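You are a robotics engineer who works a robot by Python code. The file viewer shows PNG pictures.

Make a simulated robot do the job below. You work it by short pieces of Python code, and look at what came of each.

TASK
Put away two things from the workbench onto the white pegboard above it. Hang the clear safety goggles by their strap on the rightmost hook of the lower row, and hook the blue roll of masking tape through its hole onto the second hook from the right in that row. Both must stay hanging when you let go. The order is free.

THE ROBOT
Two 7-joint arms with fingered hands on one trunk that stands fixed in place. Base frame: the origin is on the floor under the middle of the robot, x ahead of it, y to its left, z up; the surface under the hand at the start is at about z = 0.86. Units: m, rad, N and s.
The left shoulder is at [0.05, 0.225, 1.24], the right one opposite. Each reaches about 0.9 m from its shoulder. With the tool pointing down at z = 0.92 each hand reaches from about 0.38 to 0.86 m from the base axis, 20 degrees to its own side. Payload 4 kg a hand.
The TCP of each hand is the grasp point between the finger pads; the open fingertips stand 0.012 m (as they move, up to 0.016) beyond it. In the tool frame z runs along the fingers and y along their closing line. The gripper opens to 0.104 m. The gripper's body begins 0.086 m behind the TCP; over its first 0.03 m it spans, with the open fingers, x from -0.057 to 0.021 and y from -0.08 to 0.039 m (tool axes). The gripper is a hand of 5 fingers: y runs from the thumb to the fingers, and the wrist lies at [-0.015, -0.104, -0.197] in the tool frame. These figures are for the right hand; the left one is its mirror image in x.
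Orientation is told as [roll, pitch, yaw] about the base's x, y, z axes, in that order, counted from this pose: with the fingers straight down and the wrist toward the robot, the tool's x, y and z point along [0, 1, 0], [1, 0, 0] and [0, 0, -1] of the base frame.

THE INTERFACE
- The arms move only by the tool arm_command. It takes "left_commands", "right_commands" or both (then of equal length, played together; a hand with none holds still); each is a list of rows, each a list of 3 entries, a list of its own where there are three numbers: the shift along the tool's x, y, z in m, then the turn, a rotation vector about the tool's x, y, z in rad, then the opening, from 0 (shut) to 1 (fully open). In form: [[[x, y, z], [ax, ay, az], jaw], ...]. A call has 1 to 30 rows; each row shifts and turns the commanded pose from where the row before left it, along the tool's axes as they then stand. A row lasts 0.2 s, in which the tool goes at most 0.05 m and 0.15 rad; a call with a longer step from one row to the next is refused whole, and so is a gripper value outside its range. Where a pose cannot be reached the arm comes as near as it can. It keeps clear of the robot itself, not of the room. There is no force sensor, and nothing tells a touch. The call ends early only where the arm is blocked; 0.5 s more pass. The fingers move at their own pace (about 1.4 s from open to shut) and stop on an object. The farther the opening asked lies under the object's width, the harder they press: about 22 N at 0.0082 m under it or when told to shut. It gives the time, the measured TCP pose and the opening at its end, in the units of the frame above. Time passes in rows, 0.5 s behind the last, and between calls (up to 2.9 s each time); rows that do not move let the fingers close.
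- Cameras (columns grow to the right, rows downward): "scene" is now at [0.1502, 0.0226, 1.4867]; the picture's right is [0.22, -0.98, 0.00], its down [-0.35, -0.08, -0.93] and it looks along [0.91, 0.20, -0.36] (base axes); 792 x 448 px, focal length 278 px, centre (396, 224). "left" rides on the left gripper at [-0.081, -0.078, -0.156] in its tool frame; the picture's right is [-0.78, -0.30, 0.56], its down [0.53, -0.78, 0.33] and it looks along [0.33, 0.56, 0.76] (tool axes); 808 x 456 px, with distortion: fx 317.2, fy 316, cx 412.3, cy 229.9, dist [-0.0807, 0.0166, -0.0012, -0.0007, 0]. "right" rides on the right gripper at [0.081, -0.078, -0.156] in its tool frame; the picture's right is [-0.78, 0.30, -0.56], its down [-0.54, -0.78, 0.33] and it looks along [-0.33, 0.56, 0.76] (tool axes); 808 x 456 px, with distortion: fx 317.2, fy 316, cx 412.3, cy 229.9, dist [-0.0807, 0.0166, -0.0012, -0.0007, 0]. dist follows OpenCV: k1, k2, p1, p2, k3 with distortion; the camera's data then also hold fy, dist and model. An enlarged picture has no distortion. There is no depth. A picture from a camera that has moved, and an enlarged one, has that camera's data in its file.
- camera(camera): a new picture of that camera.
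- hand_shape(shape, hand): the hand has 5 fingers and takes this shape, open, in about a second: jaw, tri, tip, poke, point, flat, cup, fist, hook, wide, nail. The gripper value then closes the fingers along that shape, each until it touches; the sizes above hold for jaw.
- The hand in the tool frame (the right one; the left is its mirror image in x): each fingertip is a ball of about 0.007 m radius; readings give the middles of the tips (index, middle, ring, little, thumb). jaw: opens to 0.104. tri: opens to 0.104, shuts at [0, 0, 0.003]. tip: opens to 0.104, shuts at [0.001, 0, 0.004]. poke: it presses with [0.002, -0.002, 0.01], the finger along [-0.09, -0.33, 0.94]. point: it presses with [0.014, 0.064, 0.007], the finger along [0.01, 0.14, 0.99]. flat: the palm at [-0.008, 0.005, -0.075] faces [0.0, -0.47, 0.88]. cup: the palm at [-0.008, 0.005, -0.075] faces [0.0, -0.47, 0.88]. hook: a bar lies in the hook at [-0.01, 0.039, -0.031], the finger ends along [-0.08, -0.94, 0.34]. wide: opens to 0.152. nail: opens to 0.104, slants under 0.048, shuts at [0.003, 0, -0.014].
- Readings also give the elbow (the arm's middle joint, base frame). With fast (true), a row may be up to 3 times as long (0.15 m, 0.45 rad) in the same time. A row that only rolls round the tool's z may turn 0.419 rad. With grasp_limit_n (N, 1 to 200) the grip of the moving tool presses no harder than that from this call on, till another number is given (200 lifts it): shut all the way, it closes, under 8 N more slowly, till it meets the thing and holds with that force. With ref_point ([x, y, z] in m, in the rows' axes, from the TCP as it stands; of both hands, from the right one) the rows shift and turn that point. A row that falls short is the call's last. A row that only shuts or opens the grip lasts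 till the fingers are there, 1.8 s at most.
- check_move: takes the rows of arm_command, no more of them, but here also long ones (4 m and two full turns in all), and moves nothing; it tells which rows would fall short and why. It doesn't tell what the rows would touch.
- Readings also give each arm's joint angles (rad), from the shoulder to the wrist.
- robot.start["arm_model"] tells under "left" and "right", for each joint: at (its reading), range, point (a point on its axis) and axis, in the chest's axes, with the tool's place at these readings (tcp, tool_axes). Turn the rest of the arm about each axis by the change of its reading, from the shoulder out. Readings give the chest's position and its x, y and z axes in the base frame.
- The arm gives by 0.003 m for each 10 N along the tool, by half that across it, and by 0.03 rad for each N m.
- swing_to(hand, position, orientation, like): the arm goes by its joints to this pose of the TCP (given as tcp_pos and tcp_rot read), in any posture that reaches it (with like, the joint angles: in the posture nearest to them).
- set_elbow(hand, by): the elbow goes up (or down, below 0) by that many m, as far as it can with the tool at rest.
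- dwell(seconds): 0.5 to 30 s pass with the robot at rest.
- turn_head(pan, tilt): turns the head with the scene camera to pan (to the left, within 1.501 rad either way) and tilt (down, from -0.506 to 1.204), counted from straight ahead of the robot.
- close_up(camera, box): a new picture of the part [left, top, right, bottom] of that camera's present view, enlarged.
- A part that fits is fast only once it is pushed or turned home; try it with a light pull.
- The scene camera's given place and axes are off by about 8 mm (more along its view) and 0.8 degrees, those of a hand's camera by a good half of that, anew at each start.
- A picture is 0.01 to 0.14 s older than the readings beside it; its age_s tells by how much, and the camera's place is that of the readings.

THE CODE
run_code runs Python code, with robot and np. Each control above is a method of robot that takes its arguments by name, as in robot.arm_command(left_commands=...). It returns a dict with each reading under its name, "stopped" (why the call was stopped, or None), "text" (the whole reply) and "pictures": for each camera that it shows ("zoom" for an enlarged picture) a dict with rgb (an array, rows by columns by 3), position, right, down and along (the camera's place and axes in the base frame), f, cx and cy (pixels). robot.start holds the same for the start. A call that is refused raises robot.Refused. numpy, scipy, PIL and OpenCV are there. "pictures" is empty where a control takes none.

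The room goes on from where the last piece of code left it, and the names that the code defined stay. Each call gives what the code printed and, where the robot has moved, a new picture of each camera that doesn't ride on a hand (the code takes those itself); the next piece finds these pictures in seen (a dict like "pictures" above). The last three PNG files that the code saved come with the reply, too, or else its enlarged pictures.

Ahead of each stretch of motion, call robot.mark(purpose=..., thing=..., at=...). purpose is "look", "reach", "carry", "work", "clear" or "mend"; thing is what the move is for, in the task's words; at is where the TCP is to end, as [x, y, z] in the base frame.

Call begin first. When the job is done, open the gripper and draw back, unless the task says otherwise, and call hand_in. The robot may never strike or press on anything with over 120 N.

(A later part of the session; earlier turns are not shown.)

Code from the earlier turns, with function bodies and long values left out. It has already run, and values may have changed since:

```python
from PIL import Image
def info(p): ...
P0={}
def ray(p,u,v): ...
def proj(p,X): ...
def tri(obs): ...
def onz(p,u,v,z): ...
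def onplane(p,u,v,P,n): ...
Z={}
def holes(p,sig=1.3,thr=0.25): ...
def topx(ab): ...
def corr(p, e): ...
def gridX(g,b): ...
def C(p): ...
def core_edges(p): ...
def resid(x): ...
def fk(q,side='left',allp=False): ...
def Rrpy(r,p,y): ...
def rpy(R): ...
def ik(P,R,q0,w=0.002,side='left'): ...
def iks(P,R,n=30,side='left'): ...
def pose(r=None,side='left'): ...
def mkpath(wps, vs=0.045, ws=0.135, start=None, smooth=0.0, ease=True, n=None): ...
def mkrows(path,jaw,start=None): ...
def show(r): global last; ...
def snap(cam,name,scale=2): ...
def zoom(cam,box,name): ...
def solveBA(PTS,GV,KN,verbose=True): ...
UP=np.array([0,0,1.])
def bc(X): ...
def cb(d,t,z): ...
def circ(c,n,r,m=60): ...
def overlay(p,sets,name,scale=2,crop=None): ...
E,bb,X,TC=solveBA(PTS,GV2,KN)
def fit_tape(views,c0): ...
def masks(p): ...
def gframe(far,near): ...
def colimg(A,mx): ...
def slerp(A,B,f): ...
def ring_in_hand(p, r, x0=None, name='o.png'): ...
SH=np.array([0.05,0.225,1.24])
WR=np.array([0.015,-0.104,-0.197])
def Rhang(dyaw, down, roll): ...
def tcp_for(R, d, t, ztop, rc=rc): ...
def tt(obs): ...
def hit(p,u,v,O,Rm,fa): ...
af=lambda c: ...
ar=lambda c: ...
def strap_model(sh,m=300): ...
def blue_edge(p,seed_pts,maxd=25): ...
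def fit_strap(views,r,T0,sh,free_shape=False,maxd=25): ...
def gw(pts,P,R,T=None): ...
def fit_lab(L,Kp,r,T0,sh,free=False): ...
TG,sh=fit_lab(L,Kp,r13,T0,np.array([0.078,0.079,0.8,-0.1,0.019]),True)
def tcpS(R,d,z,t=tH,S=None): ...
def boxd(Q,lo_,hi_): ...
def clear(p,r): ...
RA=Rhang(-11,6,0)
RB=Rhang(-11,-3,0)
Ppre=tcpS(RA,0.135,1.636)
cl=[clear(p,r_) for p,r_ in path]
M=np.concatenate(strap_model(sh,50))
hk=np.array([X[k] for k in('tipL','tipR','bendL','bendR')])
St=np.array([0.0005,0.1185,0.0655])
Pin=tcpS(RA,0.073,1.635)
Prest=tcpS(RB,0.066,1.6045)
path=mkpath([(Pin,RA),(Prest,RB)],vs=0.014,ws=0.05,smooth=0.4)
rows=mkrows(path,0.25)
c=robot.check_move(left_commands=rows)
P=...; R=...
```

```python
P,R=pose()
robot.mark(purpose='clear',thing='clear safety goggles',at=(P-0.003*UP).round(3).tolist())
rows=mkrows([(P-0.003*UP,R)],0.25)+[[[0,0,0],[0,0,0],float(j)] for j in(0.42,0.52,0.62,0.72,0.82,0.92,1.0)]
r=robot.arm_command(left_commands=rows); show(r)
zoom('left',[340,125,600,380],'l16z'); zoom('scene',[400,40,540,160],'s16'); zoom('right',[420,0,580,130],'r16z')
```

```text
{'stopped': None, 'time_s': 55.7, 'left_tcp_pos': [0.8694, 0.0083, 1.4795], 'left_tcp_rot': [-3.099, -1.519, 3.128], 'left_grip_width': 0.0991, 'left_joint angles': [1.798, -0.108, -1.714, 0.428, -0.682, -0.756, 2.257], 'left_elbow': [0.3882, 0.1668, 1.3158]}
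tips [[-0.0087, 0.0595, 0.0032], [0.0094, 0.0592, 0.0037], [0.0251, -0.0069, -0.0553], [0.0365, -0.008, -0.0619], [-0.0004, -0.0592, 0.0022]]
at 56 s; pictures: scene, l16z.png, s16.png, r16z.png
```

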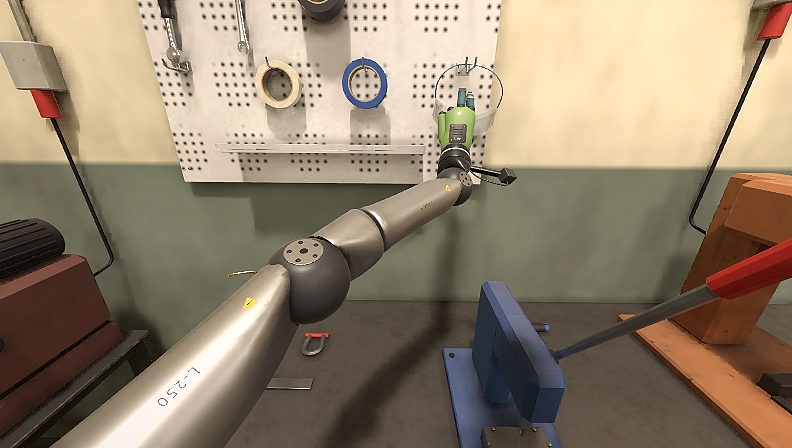

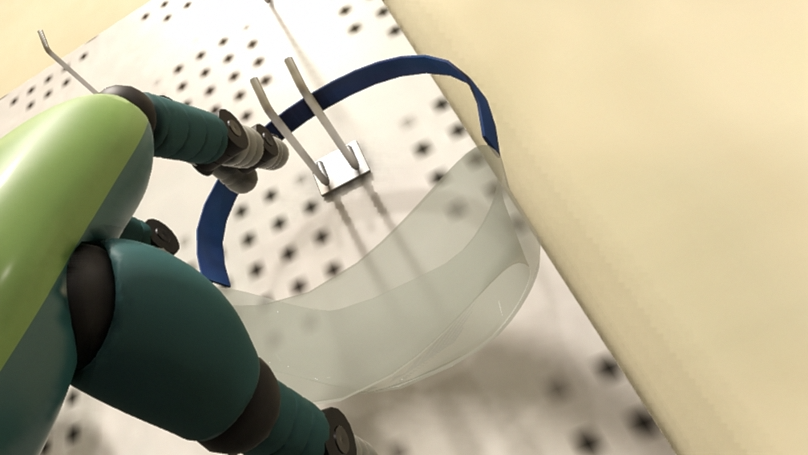

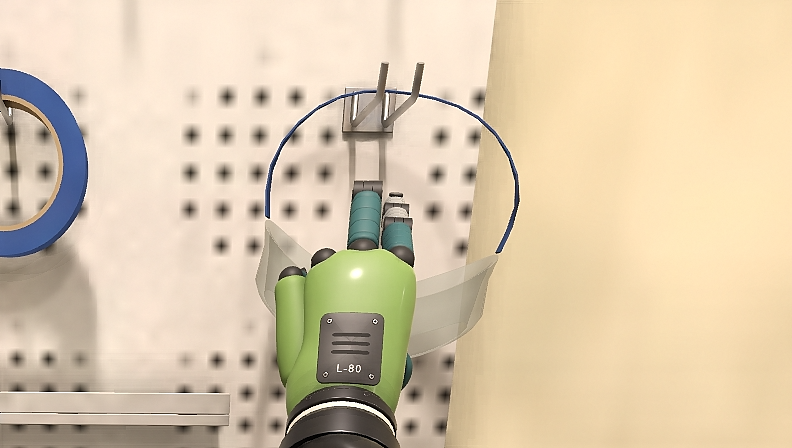

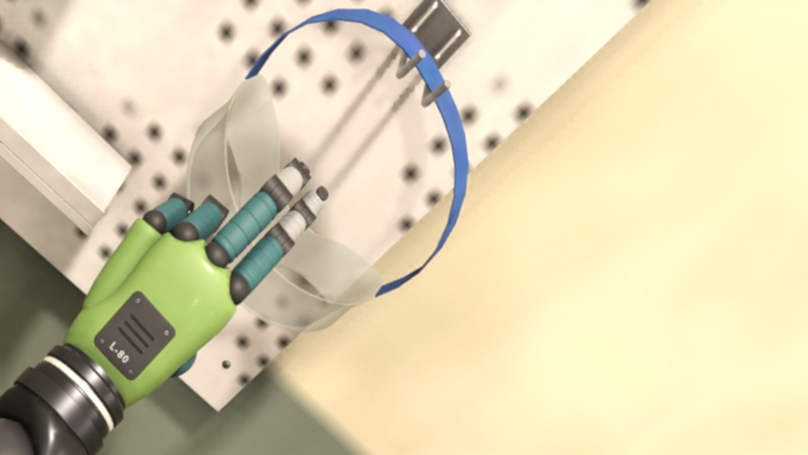

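```python
P,R=pose(); Pe=np.array([0.64,0.06,1.36])
robot.mark(purpose='clear',thing='clear safety goggles',at=Pe.tolist())
path=mkpath([(P-0.03*R[:,2]-0.01*UP,R),(P-0.08*R[:,2]-0.02*UP,R),(Pe,R)],vs=0.03,smooth=0.6); rows=mkrows(path,1.0)
cl=[clear(p,r_) for p,r_ in path[3:]]; print({k:min(c_[k] for c_ in cl) for k in cl[0]})
c=robot.check_move(left_commands=rows); print(c['text'])
if 'every row' in c['text']:
    r=robot.arm_command(left_commands=rows); show(r)
    snap('left','l17'); zoom('scene',[320,30,530,160],'s17'); zoom('right',[420,0,580,130],'r17z')
```

```text
{'shelf': np.float64(0.049), 'board': np.float64(0.143), 'press': np.float64(0.12), 'tape': np.float64(0.11)}
every row is in reach
left fingertips at the last pose, as now bent (base frame): [[0.64, 0.052, 1.418], [0.641, 0.07, 1.418], [0.585, 0.085, 1.35], [0.578, 0.096, 1.348], [0.645, 0.062, 1.301]]
{'stopped': None, 'time_s': 58.4, 'left_tcp_pos': [0.6405, 0.0616, 1.3595], 'left_tcp_rot': [-3.097, -1.519, 3.126], 'left_grip_width': 0.0991, 'left_joint angles': [1.665, 0.541, -1.669, 1.906, -0.651, -1.478, 1.747], 'left_elbow': [0.3577, 0.3874, 1.2662]}
tips [[-0.0087, 0.0595, 0.0032], [0.0094, 0.0592, 0.0037], [0.0251, -0.0069, -0.0553], [0.0365, -0.008, -0.0619], [-0.0004, -0.0592, 0.0022]]
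at 58 s; pictures: scene, l17.png, s17.png, r17z.png
```

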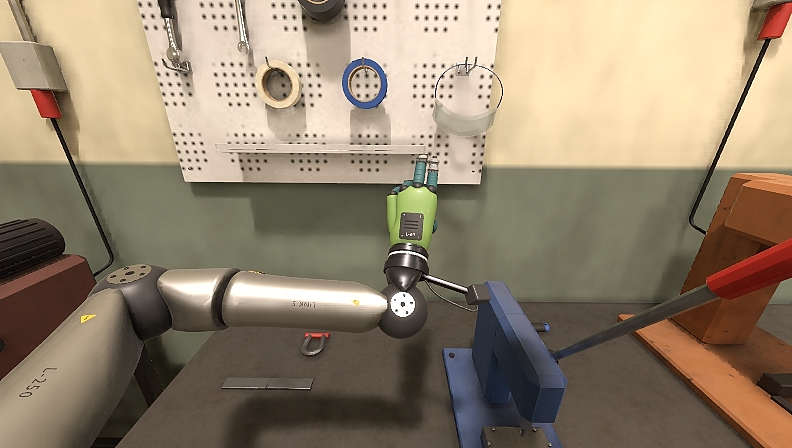

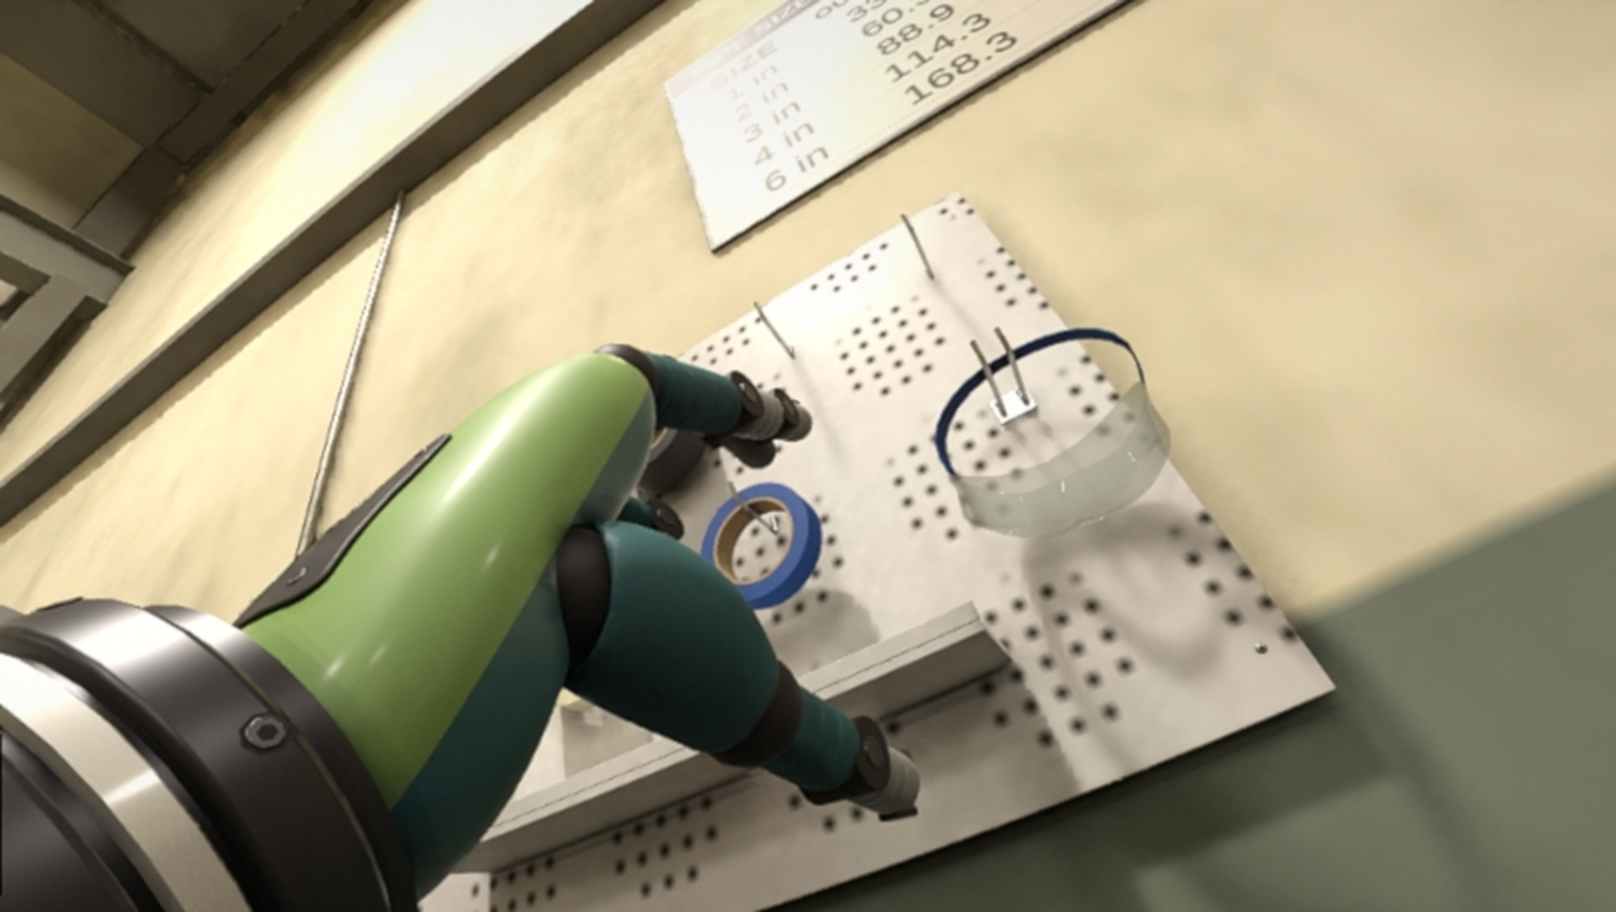

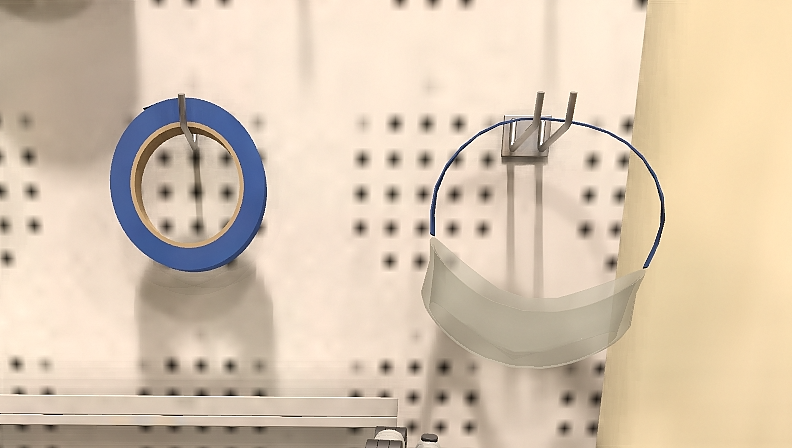

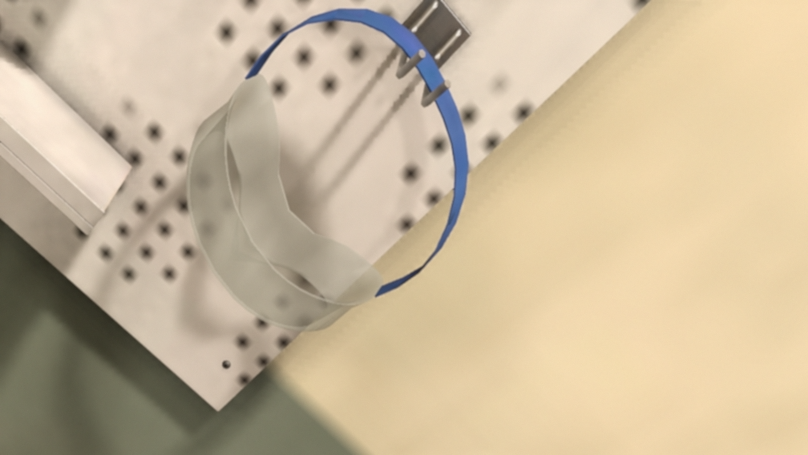

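```python
a=robot.camera(camera='right')['pictures']['right']['rgb']; b=robot.camera(camera='scene')['pictures']['scene']['rgb']
Image.fromarray(np.vstack([np.hstack([P0['right']['rgb'],a]),np.hstack([np.pad(P0['scene']['rgb'],((0,0),(0,16),(0,0))),np.pad(b,((0,0),(0,16),(0,0)))])])).save('cmp.png')
```

```text
at 58 s; pictures: cmp.png
```

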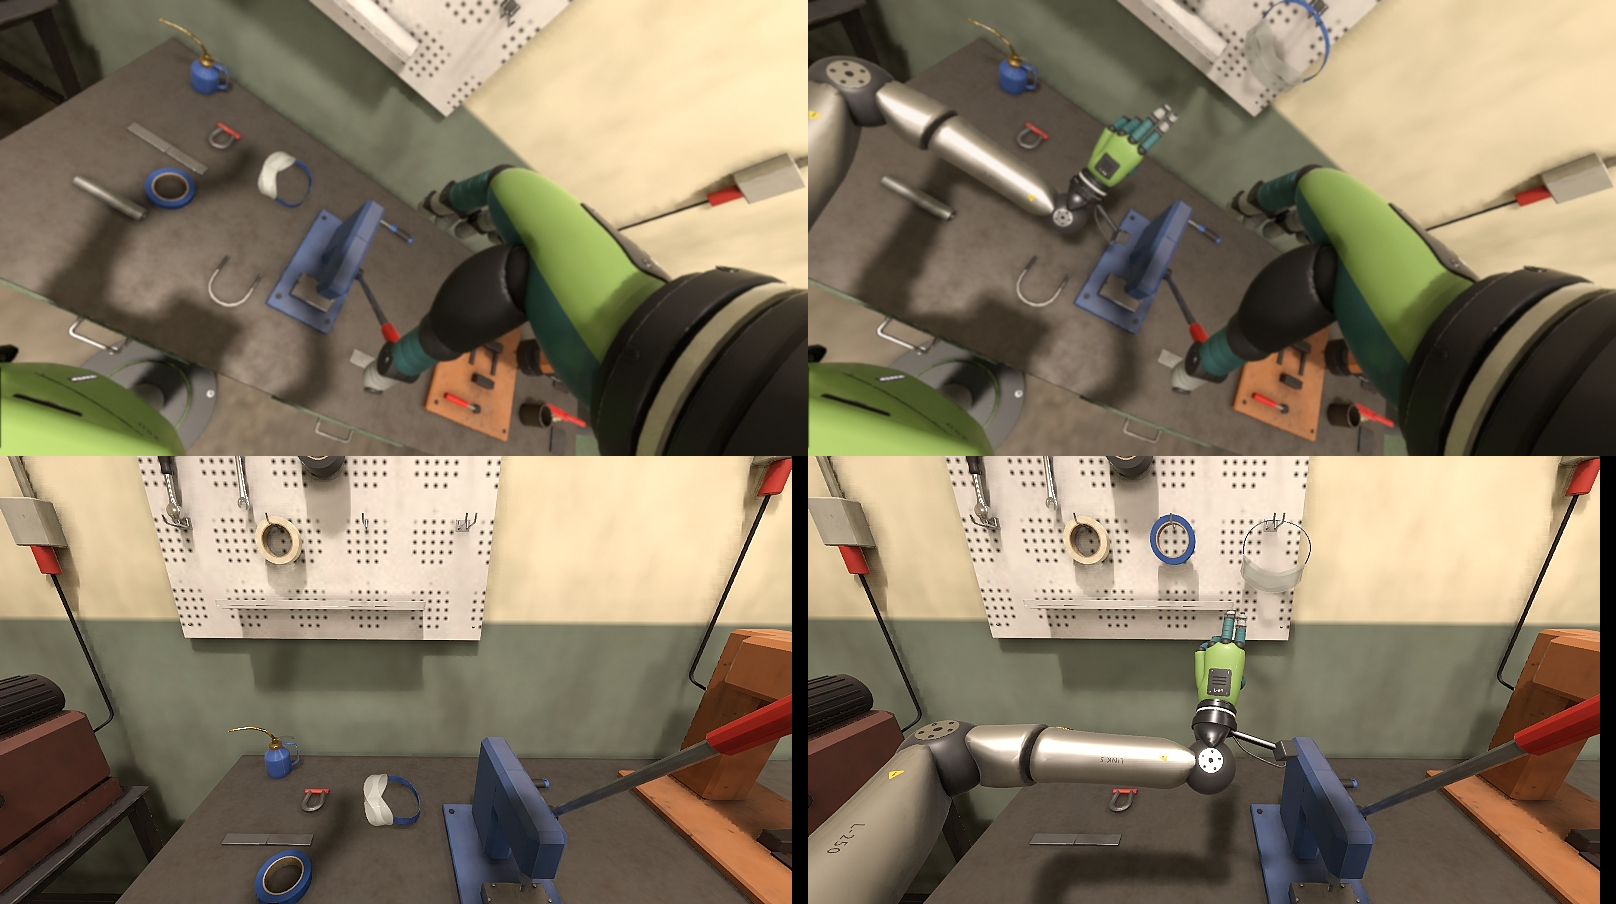

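Request:
hand_in()

```text
Handed in.
```

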